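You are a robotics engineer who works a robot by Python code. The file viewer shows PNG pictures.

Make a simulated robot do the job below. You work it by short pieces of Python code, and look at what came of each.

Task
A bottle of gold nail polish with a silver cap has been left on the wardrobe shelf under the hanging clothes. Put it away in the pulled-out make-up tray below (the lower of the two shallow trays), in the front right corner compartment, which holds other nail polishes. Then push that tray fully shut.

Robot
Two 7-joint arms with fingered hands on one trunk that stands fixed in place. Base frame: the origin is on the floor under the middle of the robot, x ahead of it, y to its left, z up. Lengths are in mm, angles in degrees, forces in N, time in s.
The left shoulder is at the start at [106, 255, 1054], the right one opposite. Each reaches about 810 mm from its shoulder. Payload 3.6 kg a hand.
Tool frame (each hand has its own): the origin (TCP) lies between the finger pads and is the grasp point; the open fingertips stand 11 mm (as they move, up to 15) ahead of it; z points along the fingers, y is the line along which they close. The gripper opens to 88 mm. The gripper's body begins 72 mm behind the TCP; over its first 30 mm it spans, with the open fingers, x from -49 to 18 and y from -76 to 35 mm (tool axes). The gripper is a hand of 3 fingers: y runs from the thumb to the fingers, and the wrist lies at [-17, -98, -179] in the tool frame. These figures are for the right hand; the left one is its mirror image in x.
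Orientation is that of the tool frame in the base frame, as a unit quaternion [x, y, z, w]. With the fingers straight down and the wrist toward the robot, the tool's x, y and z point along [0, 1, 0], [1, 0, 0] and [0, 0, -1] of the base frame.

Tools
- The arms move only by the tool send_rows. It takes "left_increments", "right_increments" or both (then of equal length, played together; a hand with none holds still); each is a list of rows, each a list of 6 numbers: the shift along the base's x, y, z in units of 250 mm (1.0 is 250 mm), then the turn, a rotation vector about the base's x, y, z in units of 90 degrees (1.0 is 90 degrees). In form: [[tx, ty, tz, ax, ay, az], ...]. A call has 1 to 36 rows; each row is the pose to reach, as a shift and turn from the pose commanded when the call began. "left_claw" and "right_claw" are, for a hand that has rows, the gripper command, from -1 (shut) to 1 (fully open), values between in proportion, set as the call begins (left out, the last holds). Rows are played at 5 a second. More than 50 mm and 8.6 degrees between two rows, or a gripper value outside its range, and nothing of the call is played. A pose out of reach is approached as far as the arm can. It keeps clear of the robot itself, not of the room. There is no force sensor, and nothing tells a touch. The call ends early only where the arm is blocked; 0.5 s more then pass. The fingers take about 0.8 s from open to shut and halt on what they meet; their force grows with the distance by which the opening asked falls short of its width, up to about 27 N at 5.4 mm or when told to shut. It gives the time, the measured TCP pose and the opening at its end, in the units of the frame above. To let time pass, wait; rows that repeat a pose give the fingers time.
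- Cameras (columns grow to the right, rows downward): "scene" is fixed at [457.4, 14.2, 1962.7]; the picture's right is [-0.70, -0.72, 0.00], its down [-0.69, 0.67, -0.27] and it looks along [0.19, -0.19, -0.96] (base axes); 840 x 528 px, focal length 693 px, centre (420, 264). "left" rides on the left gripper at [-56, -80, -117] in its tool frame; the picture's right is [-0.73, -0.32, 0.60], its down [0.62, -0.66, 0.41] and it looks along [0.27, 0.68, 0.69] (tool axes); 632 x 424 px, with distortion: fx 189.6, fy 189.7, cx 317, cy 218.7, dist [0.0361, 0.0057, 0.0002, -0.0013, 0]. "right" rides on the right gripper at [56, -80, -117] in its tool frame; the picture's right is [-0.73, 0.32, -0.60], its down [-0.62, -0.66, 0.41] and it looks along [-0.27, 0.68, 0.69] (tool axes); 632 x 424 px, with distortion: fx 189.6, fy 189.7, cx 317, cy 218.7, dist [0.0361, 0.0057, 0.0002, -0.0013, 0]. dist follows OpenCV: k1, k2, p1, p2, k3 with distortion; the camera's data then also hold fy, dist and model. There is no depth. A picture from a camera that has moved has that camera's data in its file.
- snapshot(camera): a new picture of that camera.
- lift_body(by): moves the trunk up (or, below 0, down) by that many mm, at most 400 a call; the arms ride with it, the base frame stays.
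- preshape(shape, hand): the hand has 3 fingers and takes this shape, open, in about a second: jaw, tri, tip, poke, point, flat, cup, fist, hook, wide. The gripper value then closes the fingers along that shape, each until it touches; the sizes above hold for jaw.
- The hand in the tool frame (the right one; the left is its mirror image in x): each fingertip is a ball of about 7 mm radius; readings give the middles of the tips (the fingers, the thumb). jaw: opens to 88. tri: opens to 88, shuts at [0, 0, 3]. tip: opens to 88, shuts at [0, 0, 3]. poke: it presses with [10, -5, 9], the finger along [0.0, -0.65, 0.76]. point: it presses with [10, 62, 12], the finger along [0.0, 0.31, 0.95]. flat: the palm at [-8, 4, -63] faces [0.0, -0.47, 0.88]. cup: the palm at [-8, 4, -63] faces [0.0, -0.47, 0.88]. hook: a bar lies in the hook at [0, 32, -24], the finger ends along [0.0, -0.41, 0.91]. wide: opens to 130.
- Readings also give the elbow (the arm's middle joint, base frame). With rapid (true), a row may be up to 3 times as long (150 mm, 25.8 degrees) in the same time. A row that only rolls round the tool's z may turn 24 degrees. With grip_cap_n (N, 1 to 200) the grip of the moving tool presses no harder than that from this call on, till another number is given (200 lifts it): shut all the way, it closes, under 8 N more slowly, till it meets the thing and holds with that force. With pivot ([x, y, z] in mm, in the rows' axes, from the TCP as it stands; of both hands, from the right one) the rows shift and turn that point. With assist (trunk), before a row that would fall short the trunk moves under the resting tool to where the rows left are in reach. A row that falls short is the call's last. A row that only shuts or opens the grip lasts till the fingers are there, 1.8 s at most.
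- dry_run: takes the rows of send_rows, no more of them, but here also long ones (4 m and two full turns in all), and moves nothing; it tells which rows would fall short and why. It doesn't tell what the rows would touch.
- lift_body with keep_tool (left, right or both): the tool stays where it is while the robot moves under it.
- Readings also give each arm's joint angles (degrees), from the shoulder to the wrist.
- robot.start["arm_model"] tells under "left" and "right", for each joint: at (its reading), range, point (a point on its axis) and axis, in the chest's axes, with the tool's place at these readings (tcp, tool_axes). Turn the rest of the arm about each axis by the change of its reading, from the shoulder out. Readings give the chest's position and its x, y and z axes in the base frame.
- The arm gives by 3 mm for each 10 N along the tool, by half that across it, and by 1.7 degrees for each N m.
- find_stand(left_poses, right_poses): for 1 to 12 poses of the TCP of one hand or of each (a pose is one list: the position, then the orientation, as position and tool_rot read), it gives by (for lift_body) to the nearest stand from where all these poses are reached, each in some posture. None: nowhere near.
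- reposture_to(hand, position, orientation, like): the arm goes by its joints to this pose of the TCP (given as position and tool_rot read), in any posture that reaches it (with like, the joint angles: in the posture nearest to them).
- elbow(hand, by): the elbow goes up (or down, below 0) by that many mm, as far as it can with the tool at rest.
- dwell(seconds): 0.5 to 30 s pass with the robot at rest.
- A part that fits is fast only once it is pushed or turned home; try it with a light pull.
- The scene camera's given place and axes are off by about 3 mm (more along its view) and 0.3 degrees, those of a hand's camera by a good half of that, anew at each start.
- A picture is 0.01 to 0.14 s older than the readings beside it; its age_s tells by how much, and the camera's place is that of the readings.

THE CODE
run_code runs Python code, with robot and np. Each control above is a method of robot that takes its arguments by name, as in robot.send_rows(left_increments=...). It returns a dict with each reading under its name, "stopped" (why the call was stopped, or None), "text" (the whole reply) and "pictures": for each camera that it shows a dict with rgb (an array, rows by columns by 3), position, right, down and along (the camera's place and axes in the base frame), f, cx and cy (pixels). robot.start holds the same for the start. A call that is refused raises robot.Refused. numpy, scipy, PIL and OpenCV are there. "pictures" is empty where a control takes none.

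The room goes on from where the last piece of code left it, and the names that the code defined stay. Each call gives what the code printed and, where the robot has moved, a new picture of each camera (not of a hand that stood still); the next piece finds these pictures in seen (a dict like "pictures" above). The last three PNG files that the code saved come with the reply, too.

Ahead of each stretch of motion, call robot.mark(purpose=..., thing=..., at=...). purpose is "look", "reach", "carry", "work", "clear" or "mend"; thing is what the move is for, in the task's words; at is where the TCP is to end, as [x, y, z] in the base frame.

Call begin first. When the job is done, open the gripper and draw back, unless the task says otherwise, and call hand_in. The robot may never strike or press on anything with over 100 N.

Request:
begin()

```text
The code runs in /workdir/runs/start0.
time_s: 0.0
left_position: [413.8, -0.4, 1329.1]
left_tool_rot: [0.707, 0.707, 0.0, -0.002]
left_gripper_width: 87.8
left_shape: jaw
left_fingertips: [[-10.4, 51.1, 2.6], [10.6, 50.8, 2.7], [-0.4, -50.5, 1.0]]
left_joint angles: [159.7, 1.0, -72.1, 57.9, 98.1, -115.4, 61.8]
left_elbow: [269.7, 235.9, 1319.0]
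right_position: [435.6, -404.8, 1349.0]
right_tool_rot: [0.707, 0.707, 0.0, -0.002]
right_gripper_width: 88.0
right_shape: jaw
right_fingertips: [[9.4, 51.5, 3.6], [-9.4, 50.6, 2.8], [0.4, -50.7, 1.5]]
right_joint angles: [169.3, 45.1, -93.5, 57.8, 98.7, -115.4, 14.0]
right_elbow: [205.1, -456.1, 1271.6]
trunk travel left (down, up): [-199.0, 558.0]
chest position: [90.9, -0.6, 1057.3]
chest axes: [[0.9736, 0.0001, -0.2283], [0.0002, 1.0, 0.0011], [0.2283, -0.0011, 0.9736]]
at 0 s; pictures: scene, right, left
```

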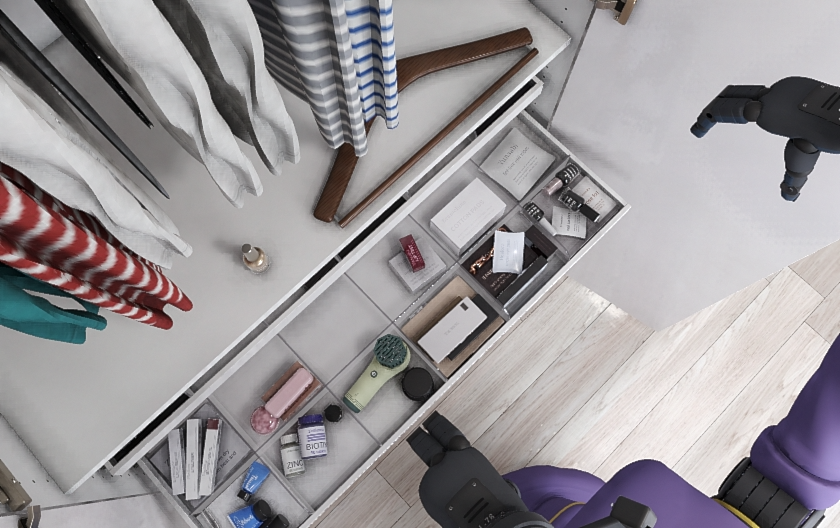

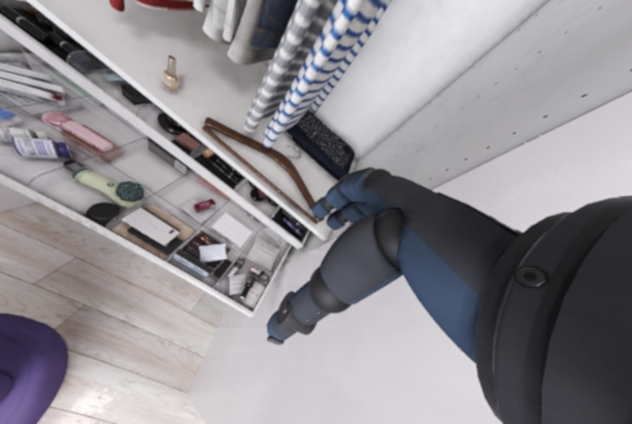

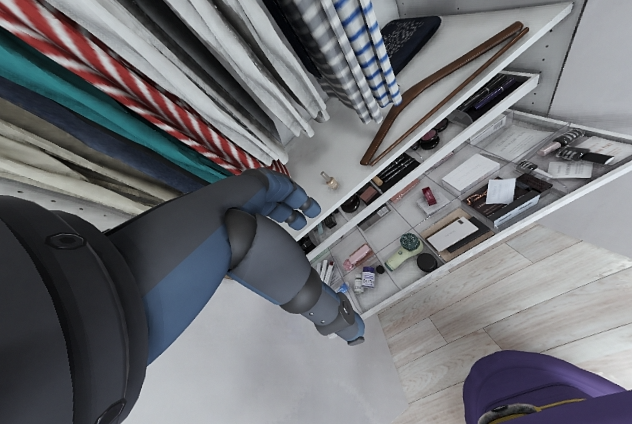

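```python
import numpy as np, cv2, json
from PIL import Image
print(robot.start.keys())
P=robot.start['pictures']
for k,v in P.items():
    print(k,{a:b for a,b in v.items() if a!='rgb'})
print(json.dumps(robot.start['arm_model'],default=str))
def crop(rgb,box,s,name):
    im=Image.fromarray(rgb).crop(box); im=im.resize((im.width*s,im.height*s),Image.BICUBIC); im.save(name)
crop(P['scene']['rgb'],(440,90,660,330),5,'a.png')
crop(P['scene']['rgb'],(200,210,320,330),8,'b.png')
crop(P['left']['rgb'],(280,0,632,330),4,'c.png')
```

```text
dict_keys(['stopped', 'text', 'time_s', 'left_position', 'left_tool_rot', 'left_gripper_width', 'left_shape', 'left_fingertips', 'left_joint angles', 'left_elbow', 'right_position', 'right_tool_rot', 'right_gripper_width', 'right_shape', 'right_fingertips', 'right_joint angles', 'right_elbow', 'trunk travel left (down, up)', 'chest position', 'chest axes', 'pictures', 'arm_model'])
scene {'position': array([ 457.4,   14.2, 1962.7]), 'right': array([-0.6977, -0.7164,  0.    ]), 'down': array([-0.6905,  0.6725, -0.2663]), 'along': array([ 0.1908, -0.1858, -0.9639]), 'f': 693.3, 'cx': 420.0, 'cy': 264.0, 'age_s': 0.046}
right {'position': array([ 355.3, -348.8, 1466.5]), 'right': array([ 0.3193, -0.7351,  0.5981]), 'down': array([-0.6656, -0.6232, -0.4107]), 'along': array([ 0.6746, -0.2669, -0.6882]), 'f': 189.6, 'cx': 317.0, 'cy': 218.7, 'fy': 189.7, 'dist': array([ 0.0361,  0.0057,  0.0002, -0.0013,  0.    ]), 'model': 'radial', 'age_s': 0.036}
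left {'position': array([ 335.8,  -57.8, 1445.4]), 'right': array([-0.3199, -0.7341, -0.5991]), 'down': array([-0.6654,  0.6241, -0.4094]), 'along': array([ 0.6744,  0.2677, -0.6881]), 'f': 189.6, 'cx': 317.0, 'cy': 218.7, 'fy': 189.7, 'dist': array([ 0.0361,  0.0057,  0.0002, -0.0013,  0.    ]), 'model': 'radial', 'age_s': 0.039}
{"left": {"at": [159.75, 1.03, -72.12, 57.94, 98.14, -115.37, 61.85], "range": [[-66.0, 170.0], [-23.0, 147.0], [-147.0, 147.0], [2.0, 144.0], [-164.0, 164.0], [-115.0, 115.0], [-172.0, 172.0]], "point": [[16.3, 187.7, 0.1], [16.3, 255.8, 0.0], [48.4, 257.5, 87.9], [115.0, 233.9, 296.6], [122.5, 175.8, 373.5], [111.3, 19.8, 491.4], [153.6, 19.8, 456.3]], "axis": [[-0.0003, -1.0, 0.0011], [-0.9394, 0.0006, 0.3429], [-0.3428, -0.0189, -0.9392], [0.8958, -0.3075, -0.3208], [0.0576, 0.7962, -0.6023], [-0.563, -0.4723, -0.6782], [-0.7696, 0.0007, 0.6385]], "slides": [false, false, false, false, false, false, false], "tcp": [247.7, 2.9, 339.8], "tool_axes": [[0.0002, 1.0, -0.0008], [0.9731, 0.0, 0.2304], [0.2304, -0.0009, -0.9731]]}, "right": {"at": [169.27, 45.09, -93.49, 57.81, 98.69, -115.44, 14.03], "range": [[-66.0, 170.0], [-23.0, 147.0], [-147.0, 147.0], [2.0, 144.0], [-164.0, 164.0], [-115.0, 115.0], [-172.0, 172.0]], "point": [[16.2, -185.4, 0.5], [16.1, -253.4, 0.6], [28.2, -319.7, 65.6], [61.9, -453.6, 237.3], [83.2, -461.8, 331.2], [128.1, -418.7, 516.9], [170.4, -418.7, 481.8]], "axis": [[-0.0003, -1.0, 0.0011], [0.9831, -0.0004, -0.1829], [0.1289, -0.7076, 0.6948], [-0.9734, 0.0435, 0.2249], [0.2289, 0.22, 0.9483], [0.1552, -0.9699, 0.1876], [0.7695, -0.0004, -0.6386]], "slides": [false, false, false, false, false, false, false], "tcp": [264.4, -402.0, 365.3], "tool_axes": [[-0.0003, 1.0, -0.001], [0.9731, 0.0005, 0.2302], [0.2302, -0.0009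, -0.9731]]}}
at 0 s; pictures: a.png, b.png, c.png
```

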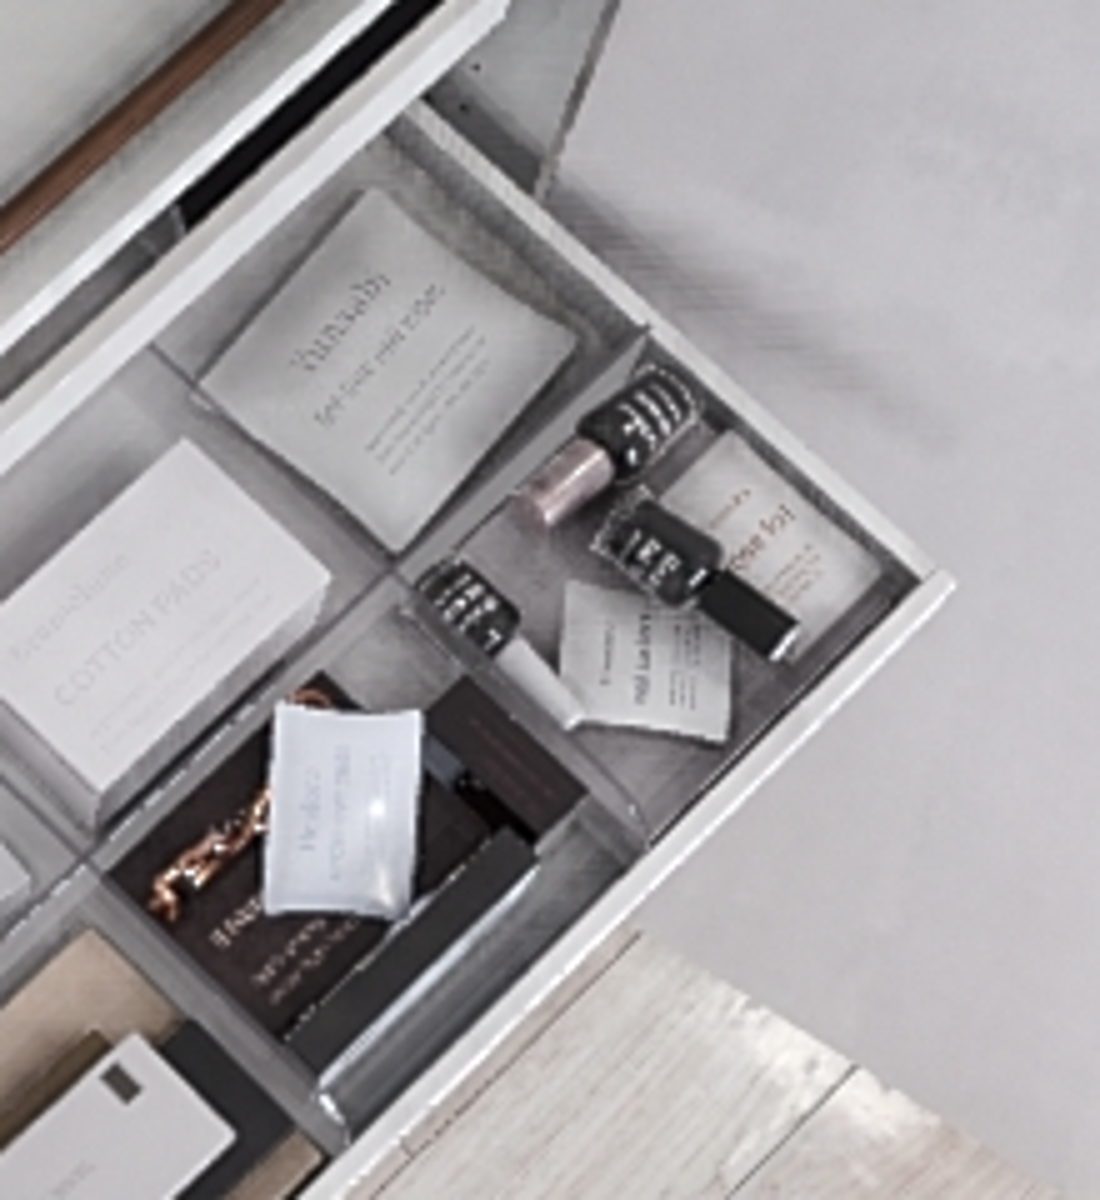

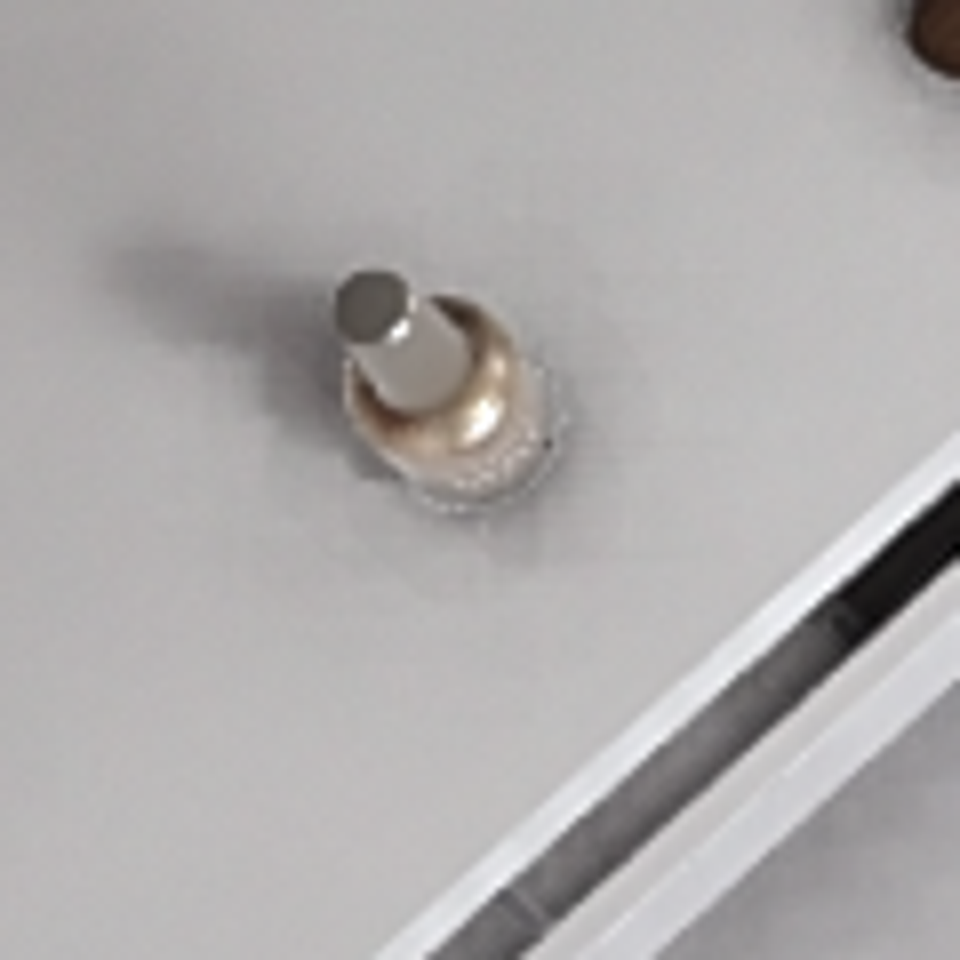

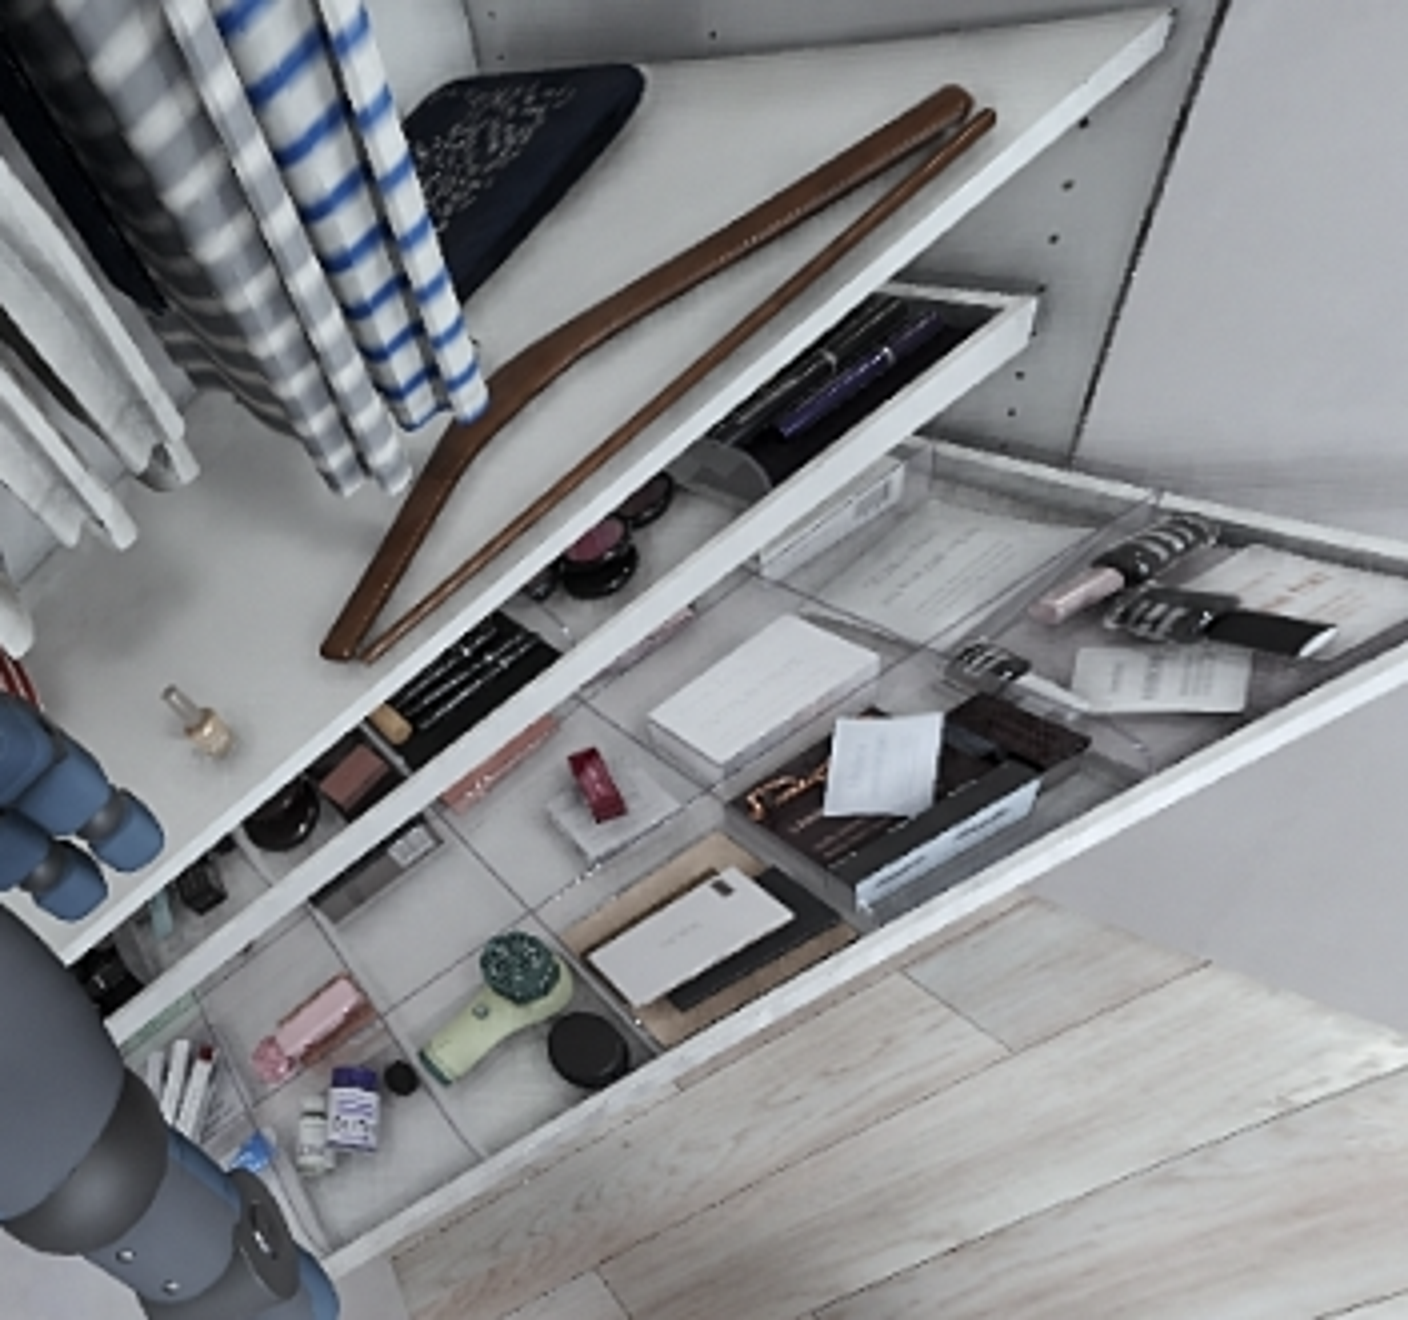

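```python
def ray(c,u,v):
    if 'dist' in c:
        K=np.array([[c['f'],0,c['cx']],[0,c.get('fy',c['f']),c['cy']],[0,0,1]])
        p=cv2.undistortPointsIter(np.array([[[u,v]]],float),K,np.array(c['dist']),None,None,(cv2.TERM_CRITERIA_COUNT|cv2.TERM_CRITERIA_EPS,100,1e-9))[0,0]
    else: p=np.array([(u-c['cx'])/c['f'],(v-c['cy'])/c['f']])
    d=p[0]*c['right']+p[1]*c['down']+c['along']
    return np.array(c['position'],float),d/np.linalg.norm(d)
def proj(c,X):
    X=np.atleast_2d(np.array(X,float))-c['position']
    q=np.stack([X@c['right'],X@c['down'],X@c['along']],1)
    if 'dist' in c:
        K=np.array([[c['f'],0,c['cx']],[0,c.get('fy',c['f']),c['cy']],[0,0,1]])
        return cv2.projectPoints(q,np.zeros(3),np.zeros(3),K,np.array(c['dist']))[0][:,0]
    return np.stack([q[:,0]/q[:,2]*c['f']+c['cx'],q[:,1]/q[:,2]*c['f']+c['cy']],1)
def tri(*obs):
    A=np.zeros((3,3));b=np.zeros(3);R=[]
    for c,u,v in obs:
        o,d=ray(c,u,v);M=np.eye(3)-np.outer(d,d);A+=M;b+=M@o;R.append((o,M))
    X=np.linalg.solve(A,b)
    return X.round(1),[round(float(np.linalg.norm(M@(X-o))),1) for o,M in R]
def atz(c,u,v,z):
    o,d=ray(c,u,v);return (o+d*(z-o[2])/d[2]).round(1)
from PIL import ImageDraw
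def gcrop(c,box,s,name,step=10,pts=None):
    im=Image.fromarray(c['rgb']).crop(box); im=im.resize((im.width*s,im.height*s),Image.BICUBIC)
    d=ImageDraw.Draw(im)
    for x in range((box[0]//step+1)*step,box[2],step):
        X=(x-box[0]+.5)*s; d.line([X,0,X,8],fill='red'); d.text((X-8,10),str(x),fill='red')
    for y in range((box[1]//step+1)*step,box[3],step):
        Y=(y-box[1]+.5)*s; d.line([0,Y,8,Y],fill='red'); d.text((10,Y-5),str(y),fill='red')
    if pts is not None:
        for u,v in proj(c,pts):
            X=(u-box[0]+.5)*s;Y=(v-box[1]+.5)*s
            d.ellipse([X-2.5,Y-2.5,X+2.5,Y+2.5],fill='lime')
    im.save(name)
gcrop(P['right'],(130,30,350,330),5,'a.png',20)
gcrop(P['left'],(300,155,370,205),16,'b.png')
gcrop(P['scene'],(480,0,660,230),6,'c.png',20)
```

```text
at 0 s; pictures: a.png, b.png, c.png
```

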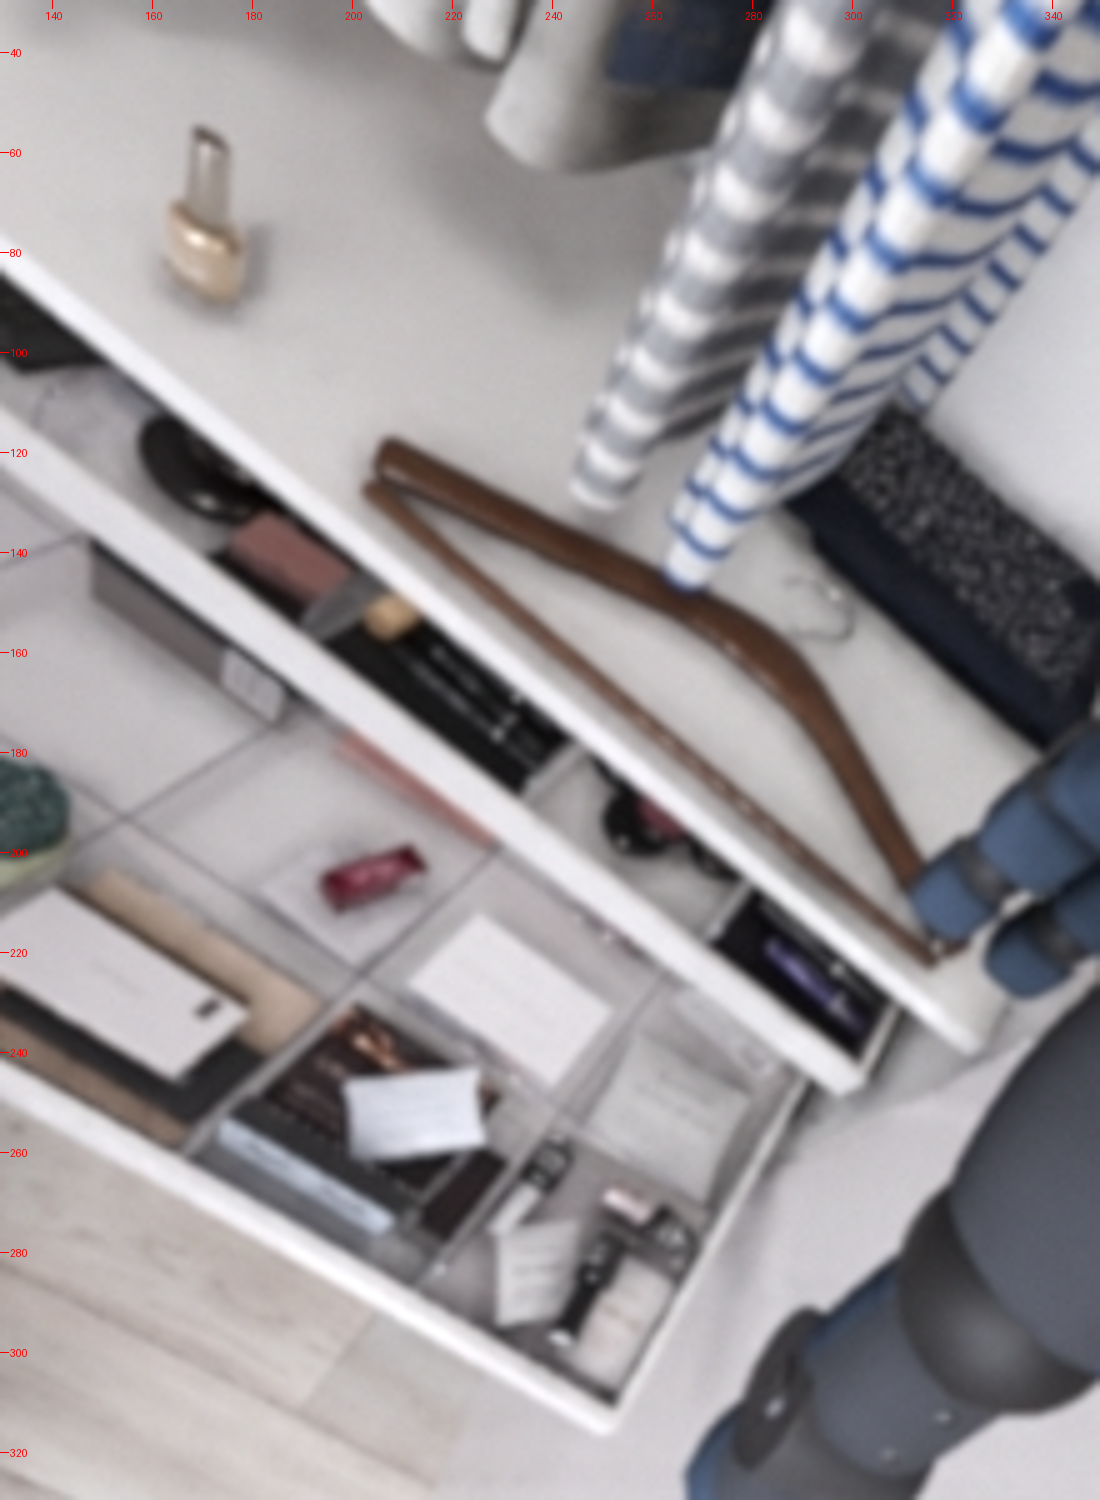

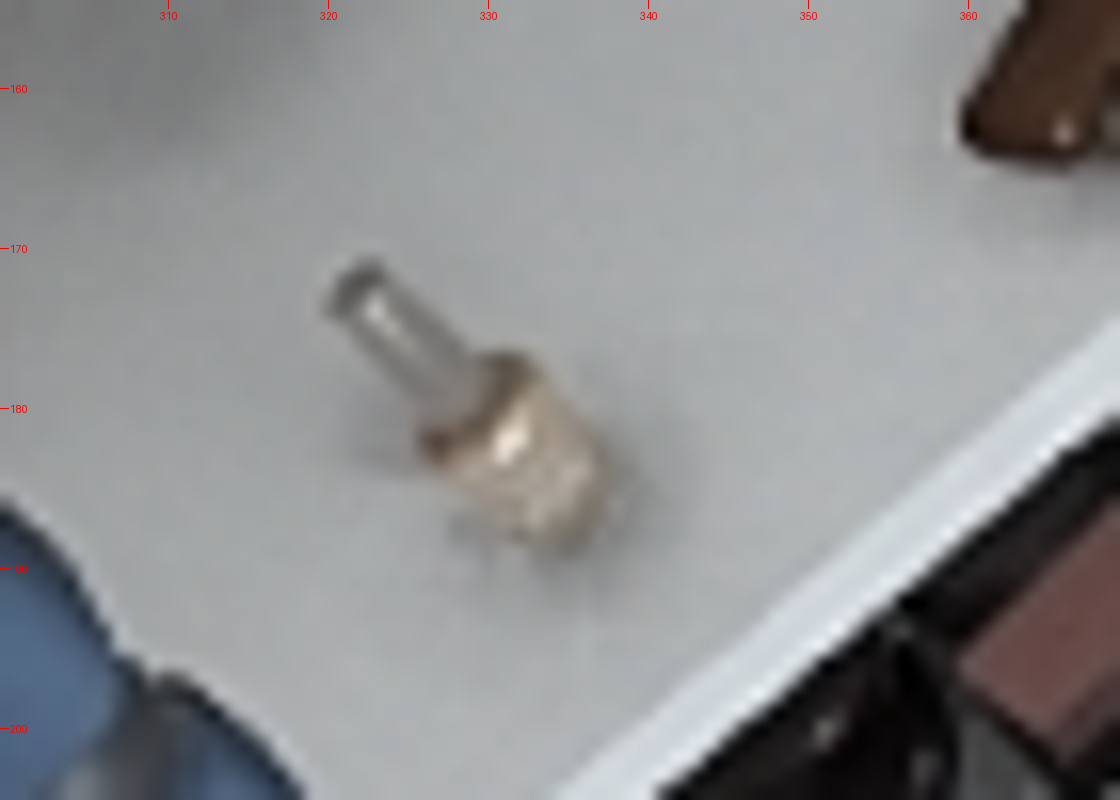

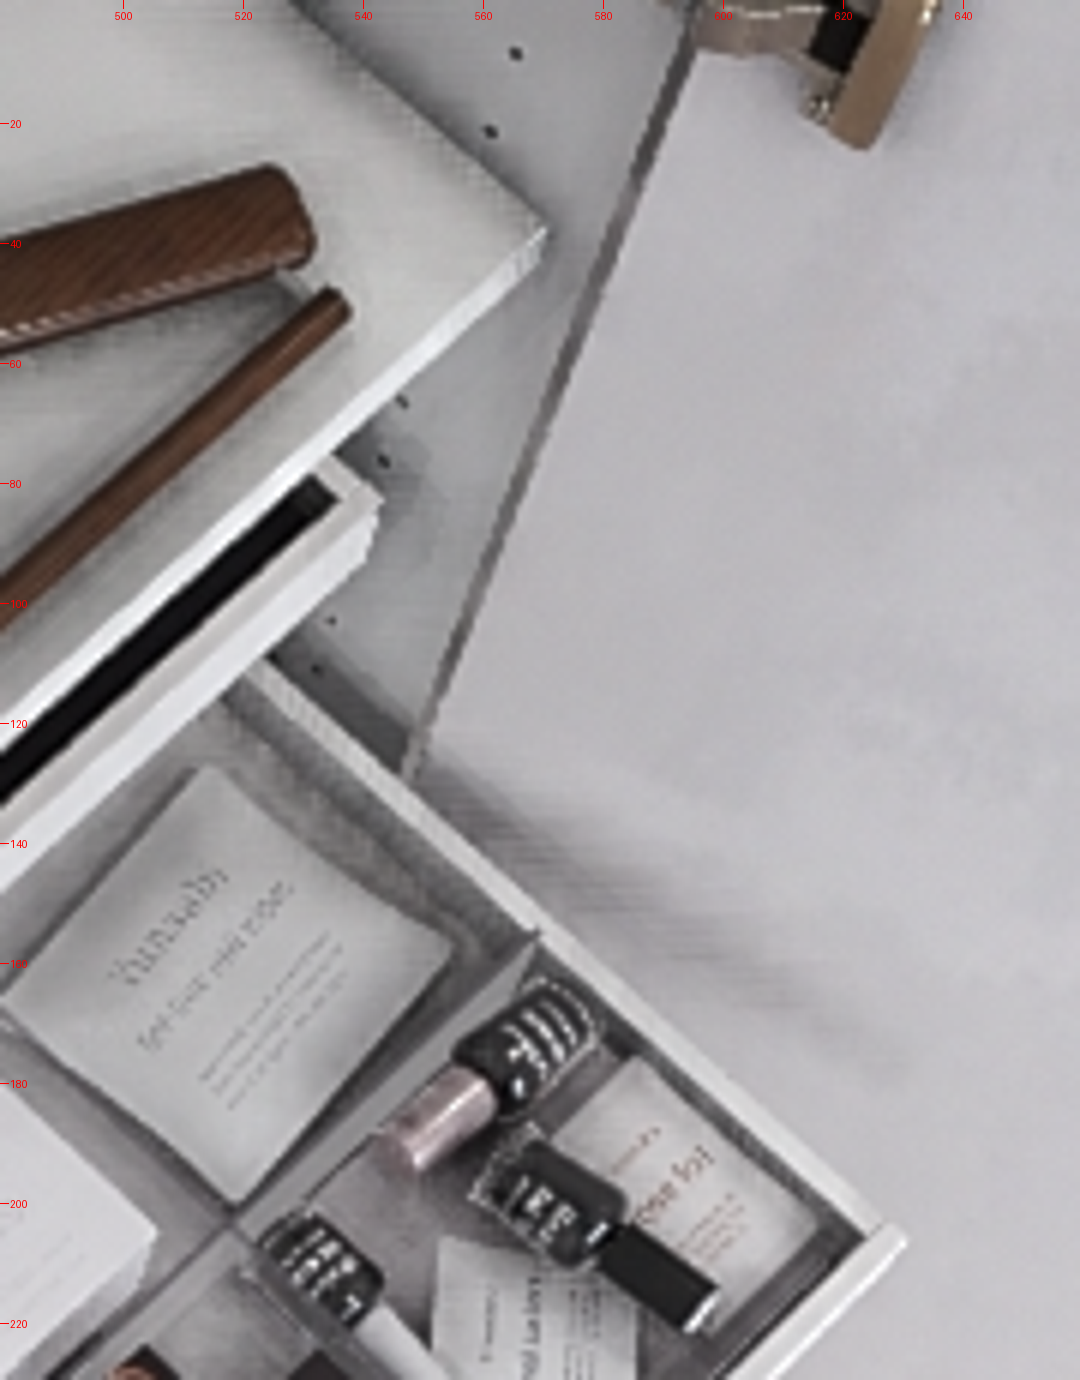

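```python
S,L,R=P['scene'],P['left'],P['right']
def Lp(x,y): return (L,280+x/4-.5,y/4-.5)
def Rp(x,y): return (R,130+x/5-.5,30+y/5-.5)
def Sa(x,y): return (S,440+x/5-.5,90+y/5-.5)
def Sc(x,y): return (S,480+x/6-.5,y/6-.5)
print('cap top',tri((S,200+372/8-.5,210+305/8-.5),(L,321.8,172.5),Rp(210,140)))
print('bottle base',tri((S,200+480/8-.5,210+432/8-.5),(L,334.3,185.3),Rp(207,280)))
print('shelf corner',tri(Sc(545,230),Lp(1170,10)))
print('upper tray corner',tri(Sc(383,497),Lp(1033,297),Rp(860,1078)))
print('upper tray corner bottom',tri(Sc(365,555),Lp(1030,338)))
print('lower tray corner',tri(Sc(905,1238),Rp(612,1425)))
print('divider right',tri(Sc(538,932),Lp(1160,492)))
print('divider cross',tri(Sc(232,1220),Lp(930,647),Rp(535,1110)))
print('divider cross2',tri(Sa(92,860),Lp(722,782),Rp(360,972)))
print('divider front',tri(Sa(645,845),Lp(1150,775),Rp(422,1285)))
print('hanger rod L',tri((S,341,225),Lp(368,660),Rp(368,487)))
print('hanger rod R',tri(Sc(340,300),Lp(990,115),Rp(935,962)))
print('sachet c1',tri(Sa(568,580),Lp(1078,648),Rp(577,1222)))
print('sachet c2',tri(Sa(727,742),Lp(1243,710),Rp(497,1325)))
print('blk cap end',tri(Sa(785,645),Lp(1320,640),Rp(562,1337)))
print('pink cap end',tri(Sa(532,510),Lp(1040,612),Rp(607,1195)))
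print('white cap end',tri(Sa(575,715),Lp(1085,708),Rp(500,1225)))
print('rose sachet',tri(Sa(730,430),Lp(1252,545),Rp(672,1275)))
print('cotton',tri(Sa(185,438),Lp(785,615),Rp(478,912)))
print('blue hem',tri((S,392,127),Lp(472,418),Rp(685,587)))
print('grey hem',tri((S,360,155),Lp(398,490),Rp(595,505)))
gcrop(P['scene'],(0,100,420,528),3,'a.png',20)
gcrop(P['right'],(0,0,260,200),5,'b.png',20)
gcrop(P['left'],(200,60,420,330),5,'c.png',20)
```

```text
cap top (array([ 795.7,   -3.9, 1111.2]), [2.0, 0.9, 1.5])
bottle base (array([ 794.1,   -4.4, 1043.3]), [0.9, 1.5, 1.1])
shelf corner (array([ 738.6, -579.6, 1032.6]), [0.8, 0.8])
upper tray corner (array([ 748.2, -559. ,  907.3]), [4.0, 0.9, 3.4])
upper tray corner bottom (array([ 750.7, -566.8,  869.6]), [0.3, 0.3])
lower tray corner (array([ 501.1, -551.3,  799.2]), [2.9, 2.9])
divider right (array([ 647. , -550.4,  794.3]), [0.5, 0.5])
divider cross (array([ 632.5, -397.1,  827.2]), [11.3, 3.1, 10.0])
divider cross2 (array([ 636.9, -255.8,  826. ]), [4.0, 5.2, 2.1])
divider front (array([ 513.6, -405.8,  782.3]), [3.0, 3.7, 2.7])
hanger rod L (array([ 754.6, -122. , 1045.2]), [1.9, 2.2, 1.8])
hanger rod R (array([ 755.1, -517.5, 1046.1]), [2.5, 1.6, 2.4])
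sachet c1 (array([ 602. , -465.9,  766.8]), [2.9, 1.1, 2.0])
sachet c2 (array([ 519.4, -458.4,  776.2]), [2.2, 1.2, 1.4])
blk cap end (array([ 528.4, -495. ,  790.8]), [1.9, 1.7, 1.4])
pink cap end (array([ 627.9, -471.2,  779. ]), [3.3, 2.1, 4.5])
white cap end (array([ 562.8, -421.3,  790.1]), [2.6, 4.4, 3.2])
rose sachet (array([ 598.1, -542.7,  782.5]), [4.7, 4.7, 4.2])
cotton (array([ 660.5, -314.6,  956.6]), [41.0, 21.4, 27.4])
blue hem (array([ 796. , -261.1, 1102. ]), [3.0, 2.2, 3.3])
grey hem (array([ 796.1, -202.7, 1101.4]), [3.3, 0.8, 3.3])
at 0 s; pictures: a.png, b.png, c.png
```

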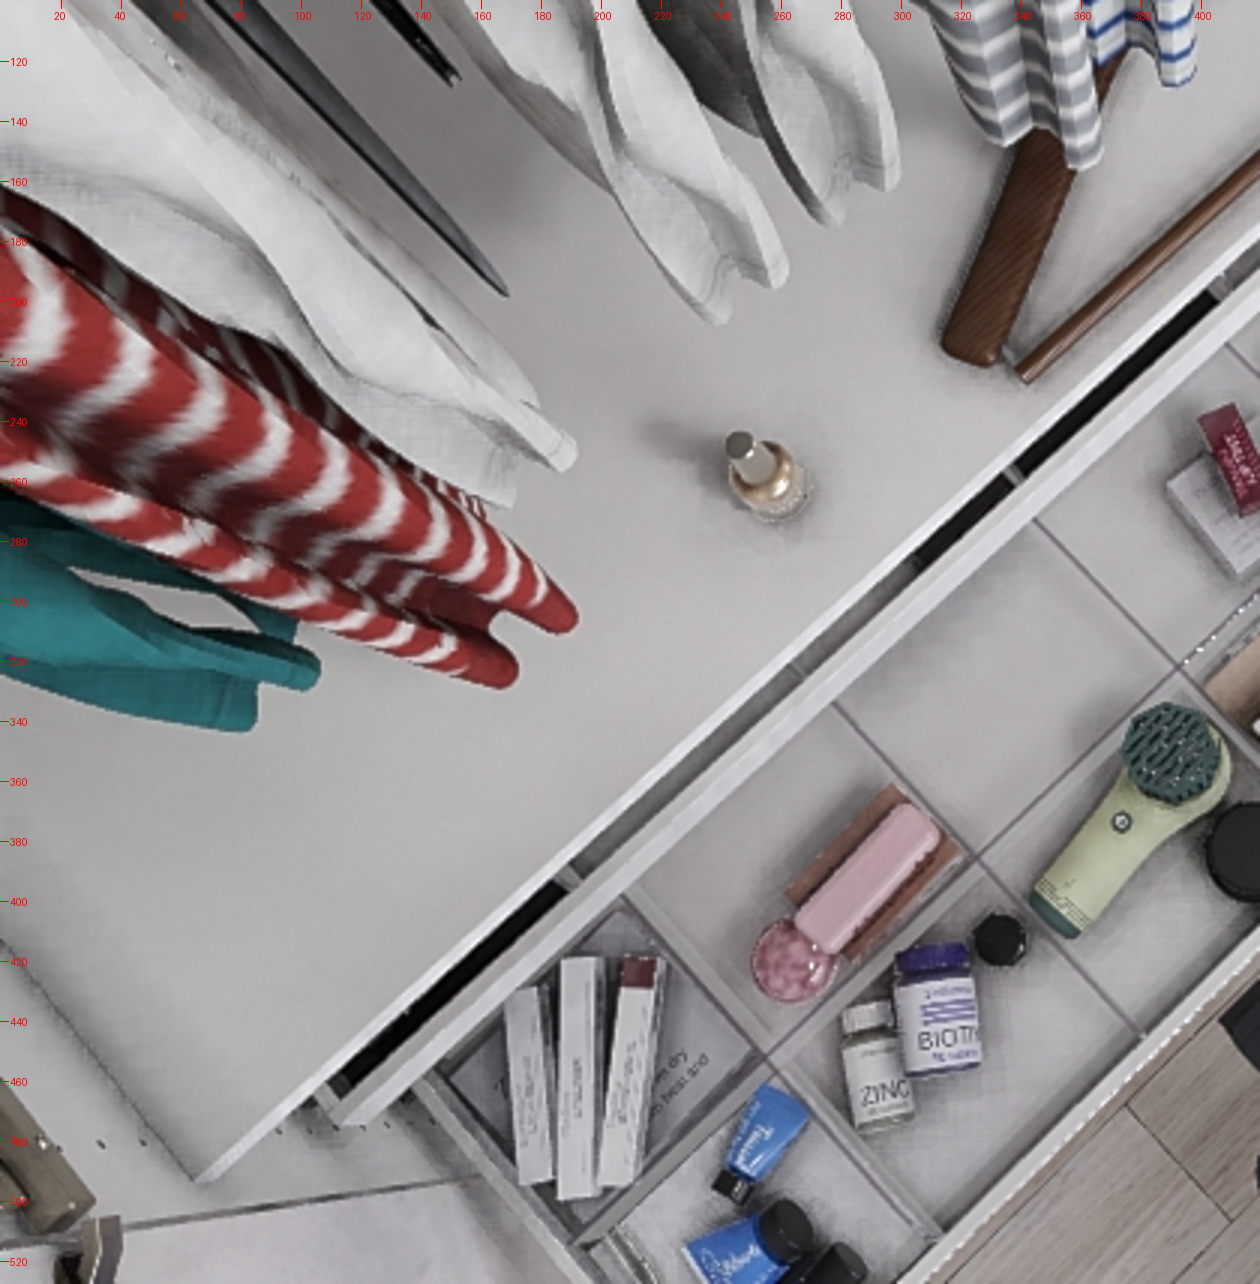

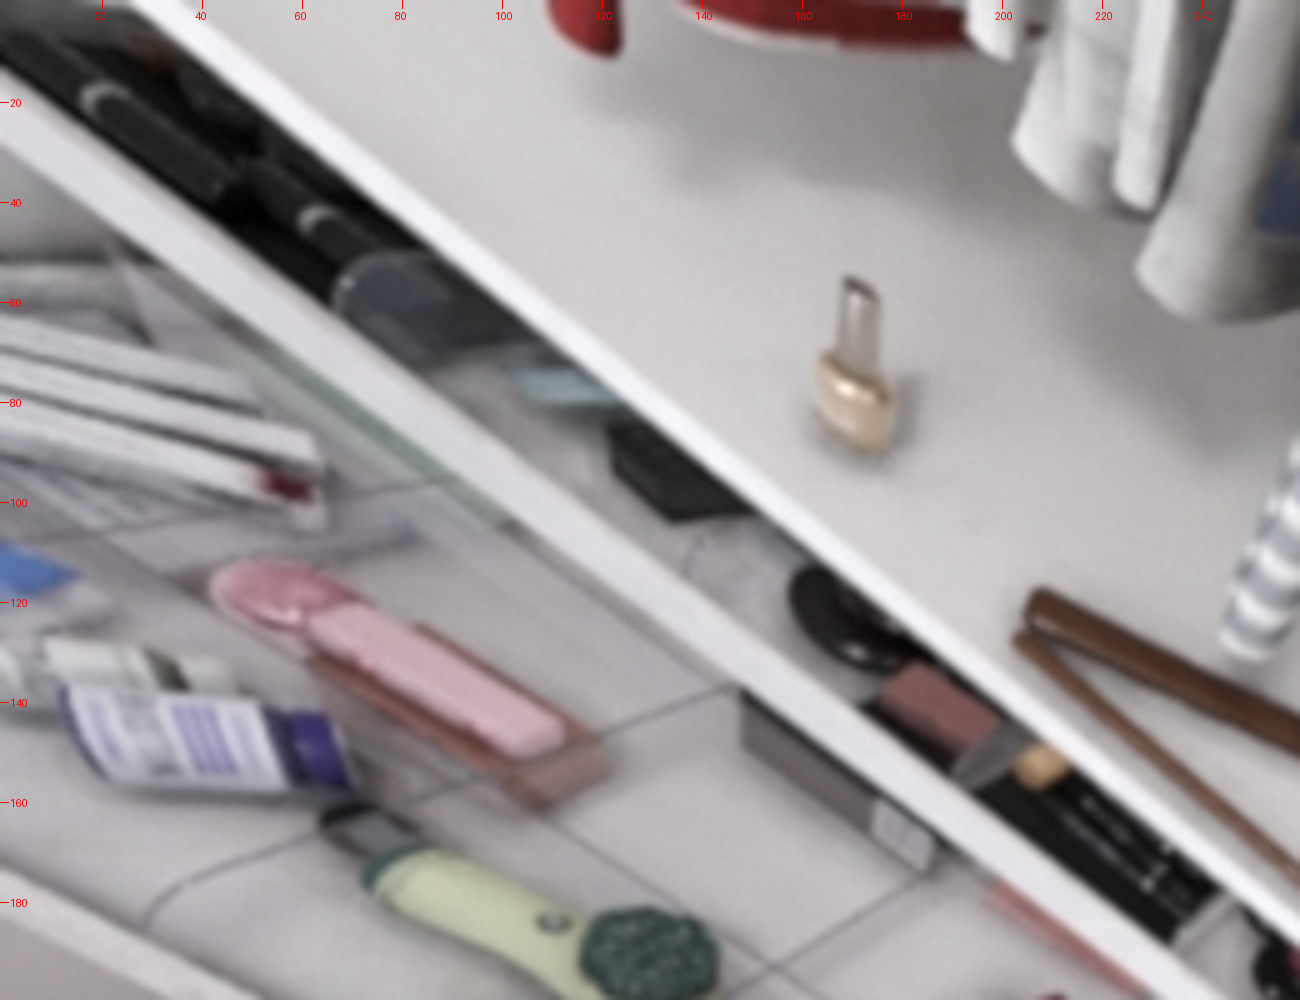

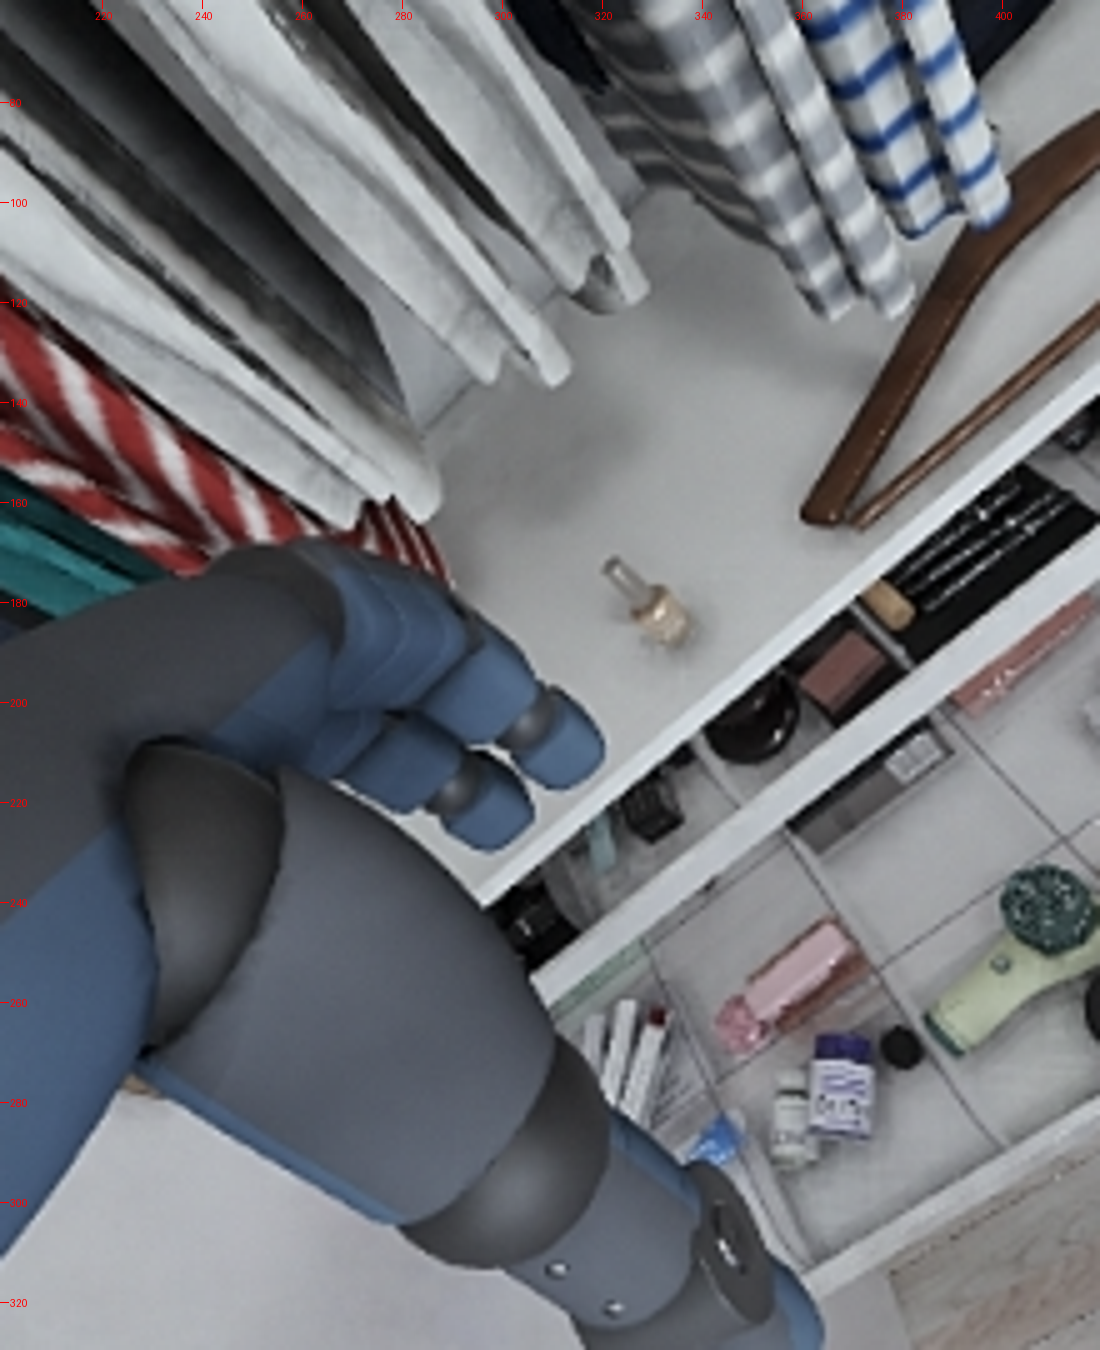

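```python
def rect(c,z,xr,yr,s,name=None,step=20):
    xs=np.arange(xr[1],xr[0],-1/s); ys=np.arange(yr[1],yr[0],-1/s)
    Y,X=np.meshgrid(ys,xs)
    uv=proj(c,np.stack([X.ravel(),Y.ravel(),np.full(X.size,z)],1)).reshape(X.shape+(2,)).astype(np.float32)
    im=Image.fromarray(cv2.remap(c['rgb'],uv[...,0],uv[...,1],cv2.INTER_CUBIC))
    d=ImageDraw.Draw(im)
    for x in range(int(np.ceil(xr[0]/step))*step,xr[1],step):
        v=(xr[1]-x)*s; d.line([0,v,10,v],fill='red'); d.text((12,v-5),str(x),fill='red')
        for y in range(int(np.ceil(yr[0]/step))*step,yr[1],step):
            u=(yr[1]-y)*s; d.ellipse([u-1,v-1,u+1,v+1],fill='red')
    for y in range(int(np.ceil(yr[0]/step))*step,yr[1],step):
        u=(yr[1]-y)*s; d.line([u,0,u,10],fill='red'); d.text((u-10,12),str(y),fill='red')
    if name: im.save(name)
    return im
rect(S,778,(480,680),(-590,-370),5,'a.png')
rect(S,800,(400,900),(-700,400),1.3,'b.png',50)
rect(S,1036,(680,1000),(-650,400),1.4,'c.png',50)
def Sb(x,y): return (S,x/3-.5,100+y/3-.5)
def Lc(x,y): return (L,200+x/5-.5,60+y/5-.5)
def Rb(x,y): return (R,x/5-.5,y/5-.5)
print('sleeve1',tri(Sb(890,188),Lc(640,300),Rb(1140,205)))
print('sleeve2',tri(Sb(778,285),Lc(557,382),Rb(1000,55)))
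print('sleeve2b',tri(Sb(720,322),Lc(490,382)))
print('sleeve3',tri(Sb(568,468),Lc(365,520)))
print('sleeve3b',tri(Sb(510,505),Lc(345,530)))
print('red',tri(Sb(570,628),Rb(612,52)))
```

```text
sleeve1 (array([ 788.6, -105.5, 1228.2]), [4.6, 12.6, 11.3])
sleeve2 (array([ 787. ,  -50.8, 1230. ]), [2.8, 11.4, 10.7])
sleeve2b (array([ 785.5,  -26.5, 1242.4]), [1.2, 1.2])
sleeve3 (array([ 777. ,   55.1, 1245.8]), [7.9, 7.9])
sleeve3b (array([ 782.9,   73.2, 1245.5]), [2.1, 2.1])
red (array([ 788.2,   94.1, 1115.9]), [5.1, 5.1])
at 0 s; pictures: a.png, b.png, c.png
```

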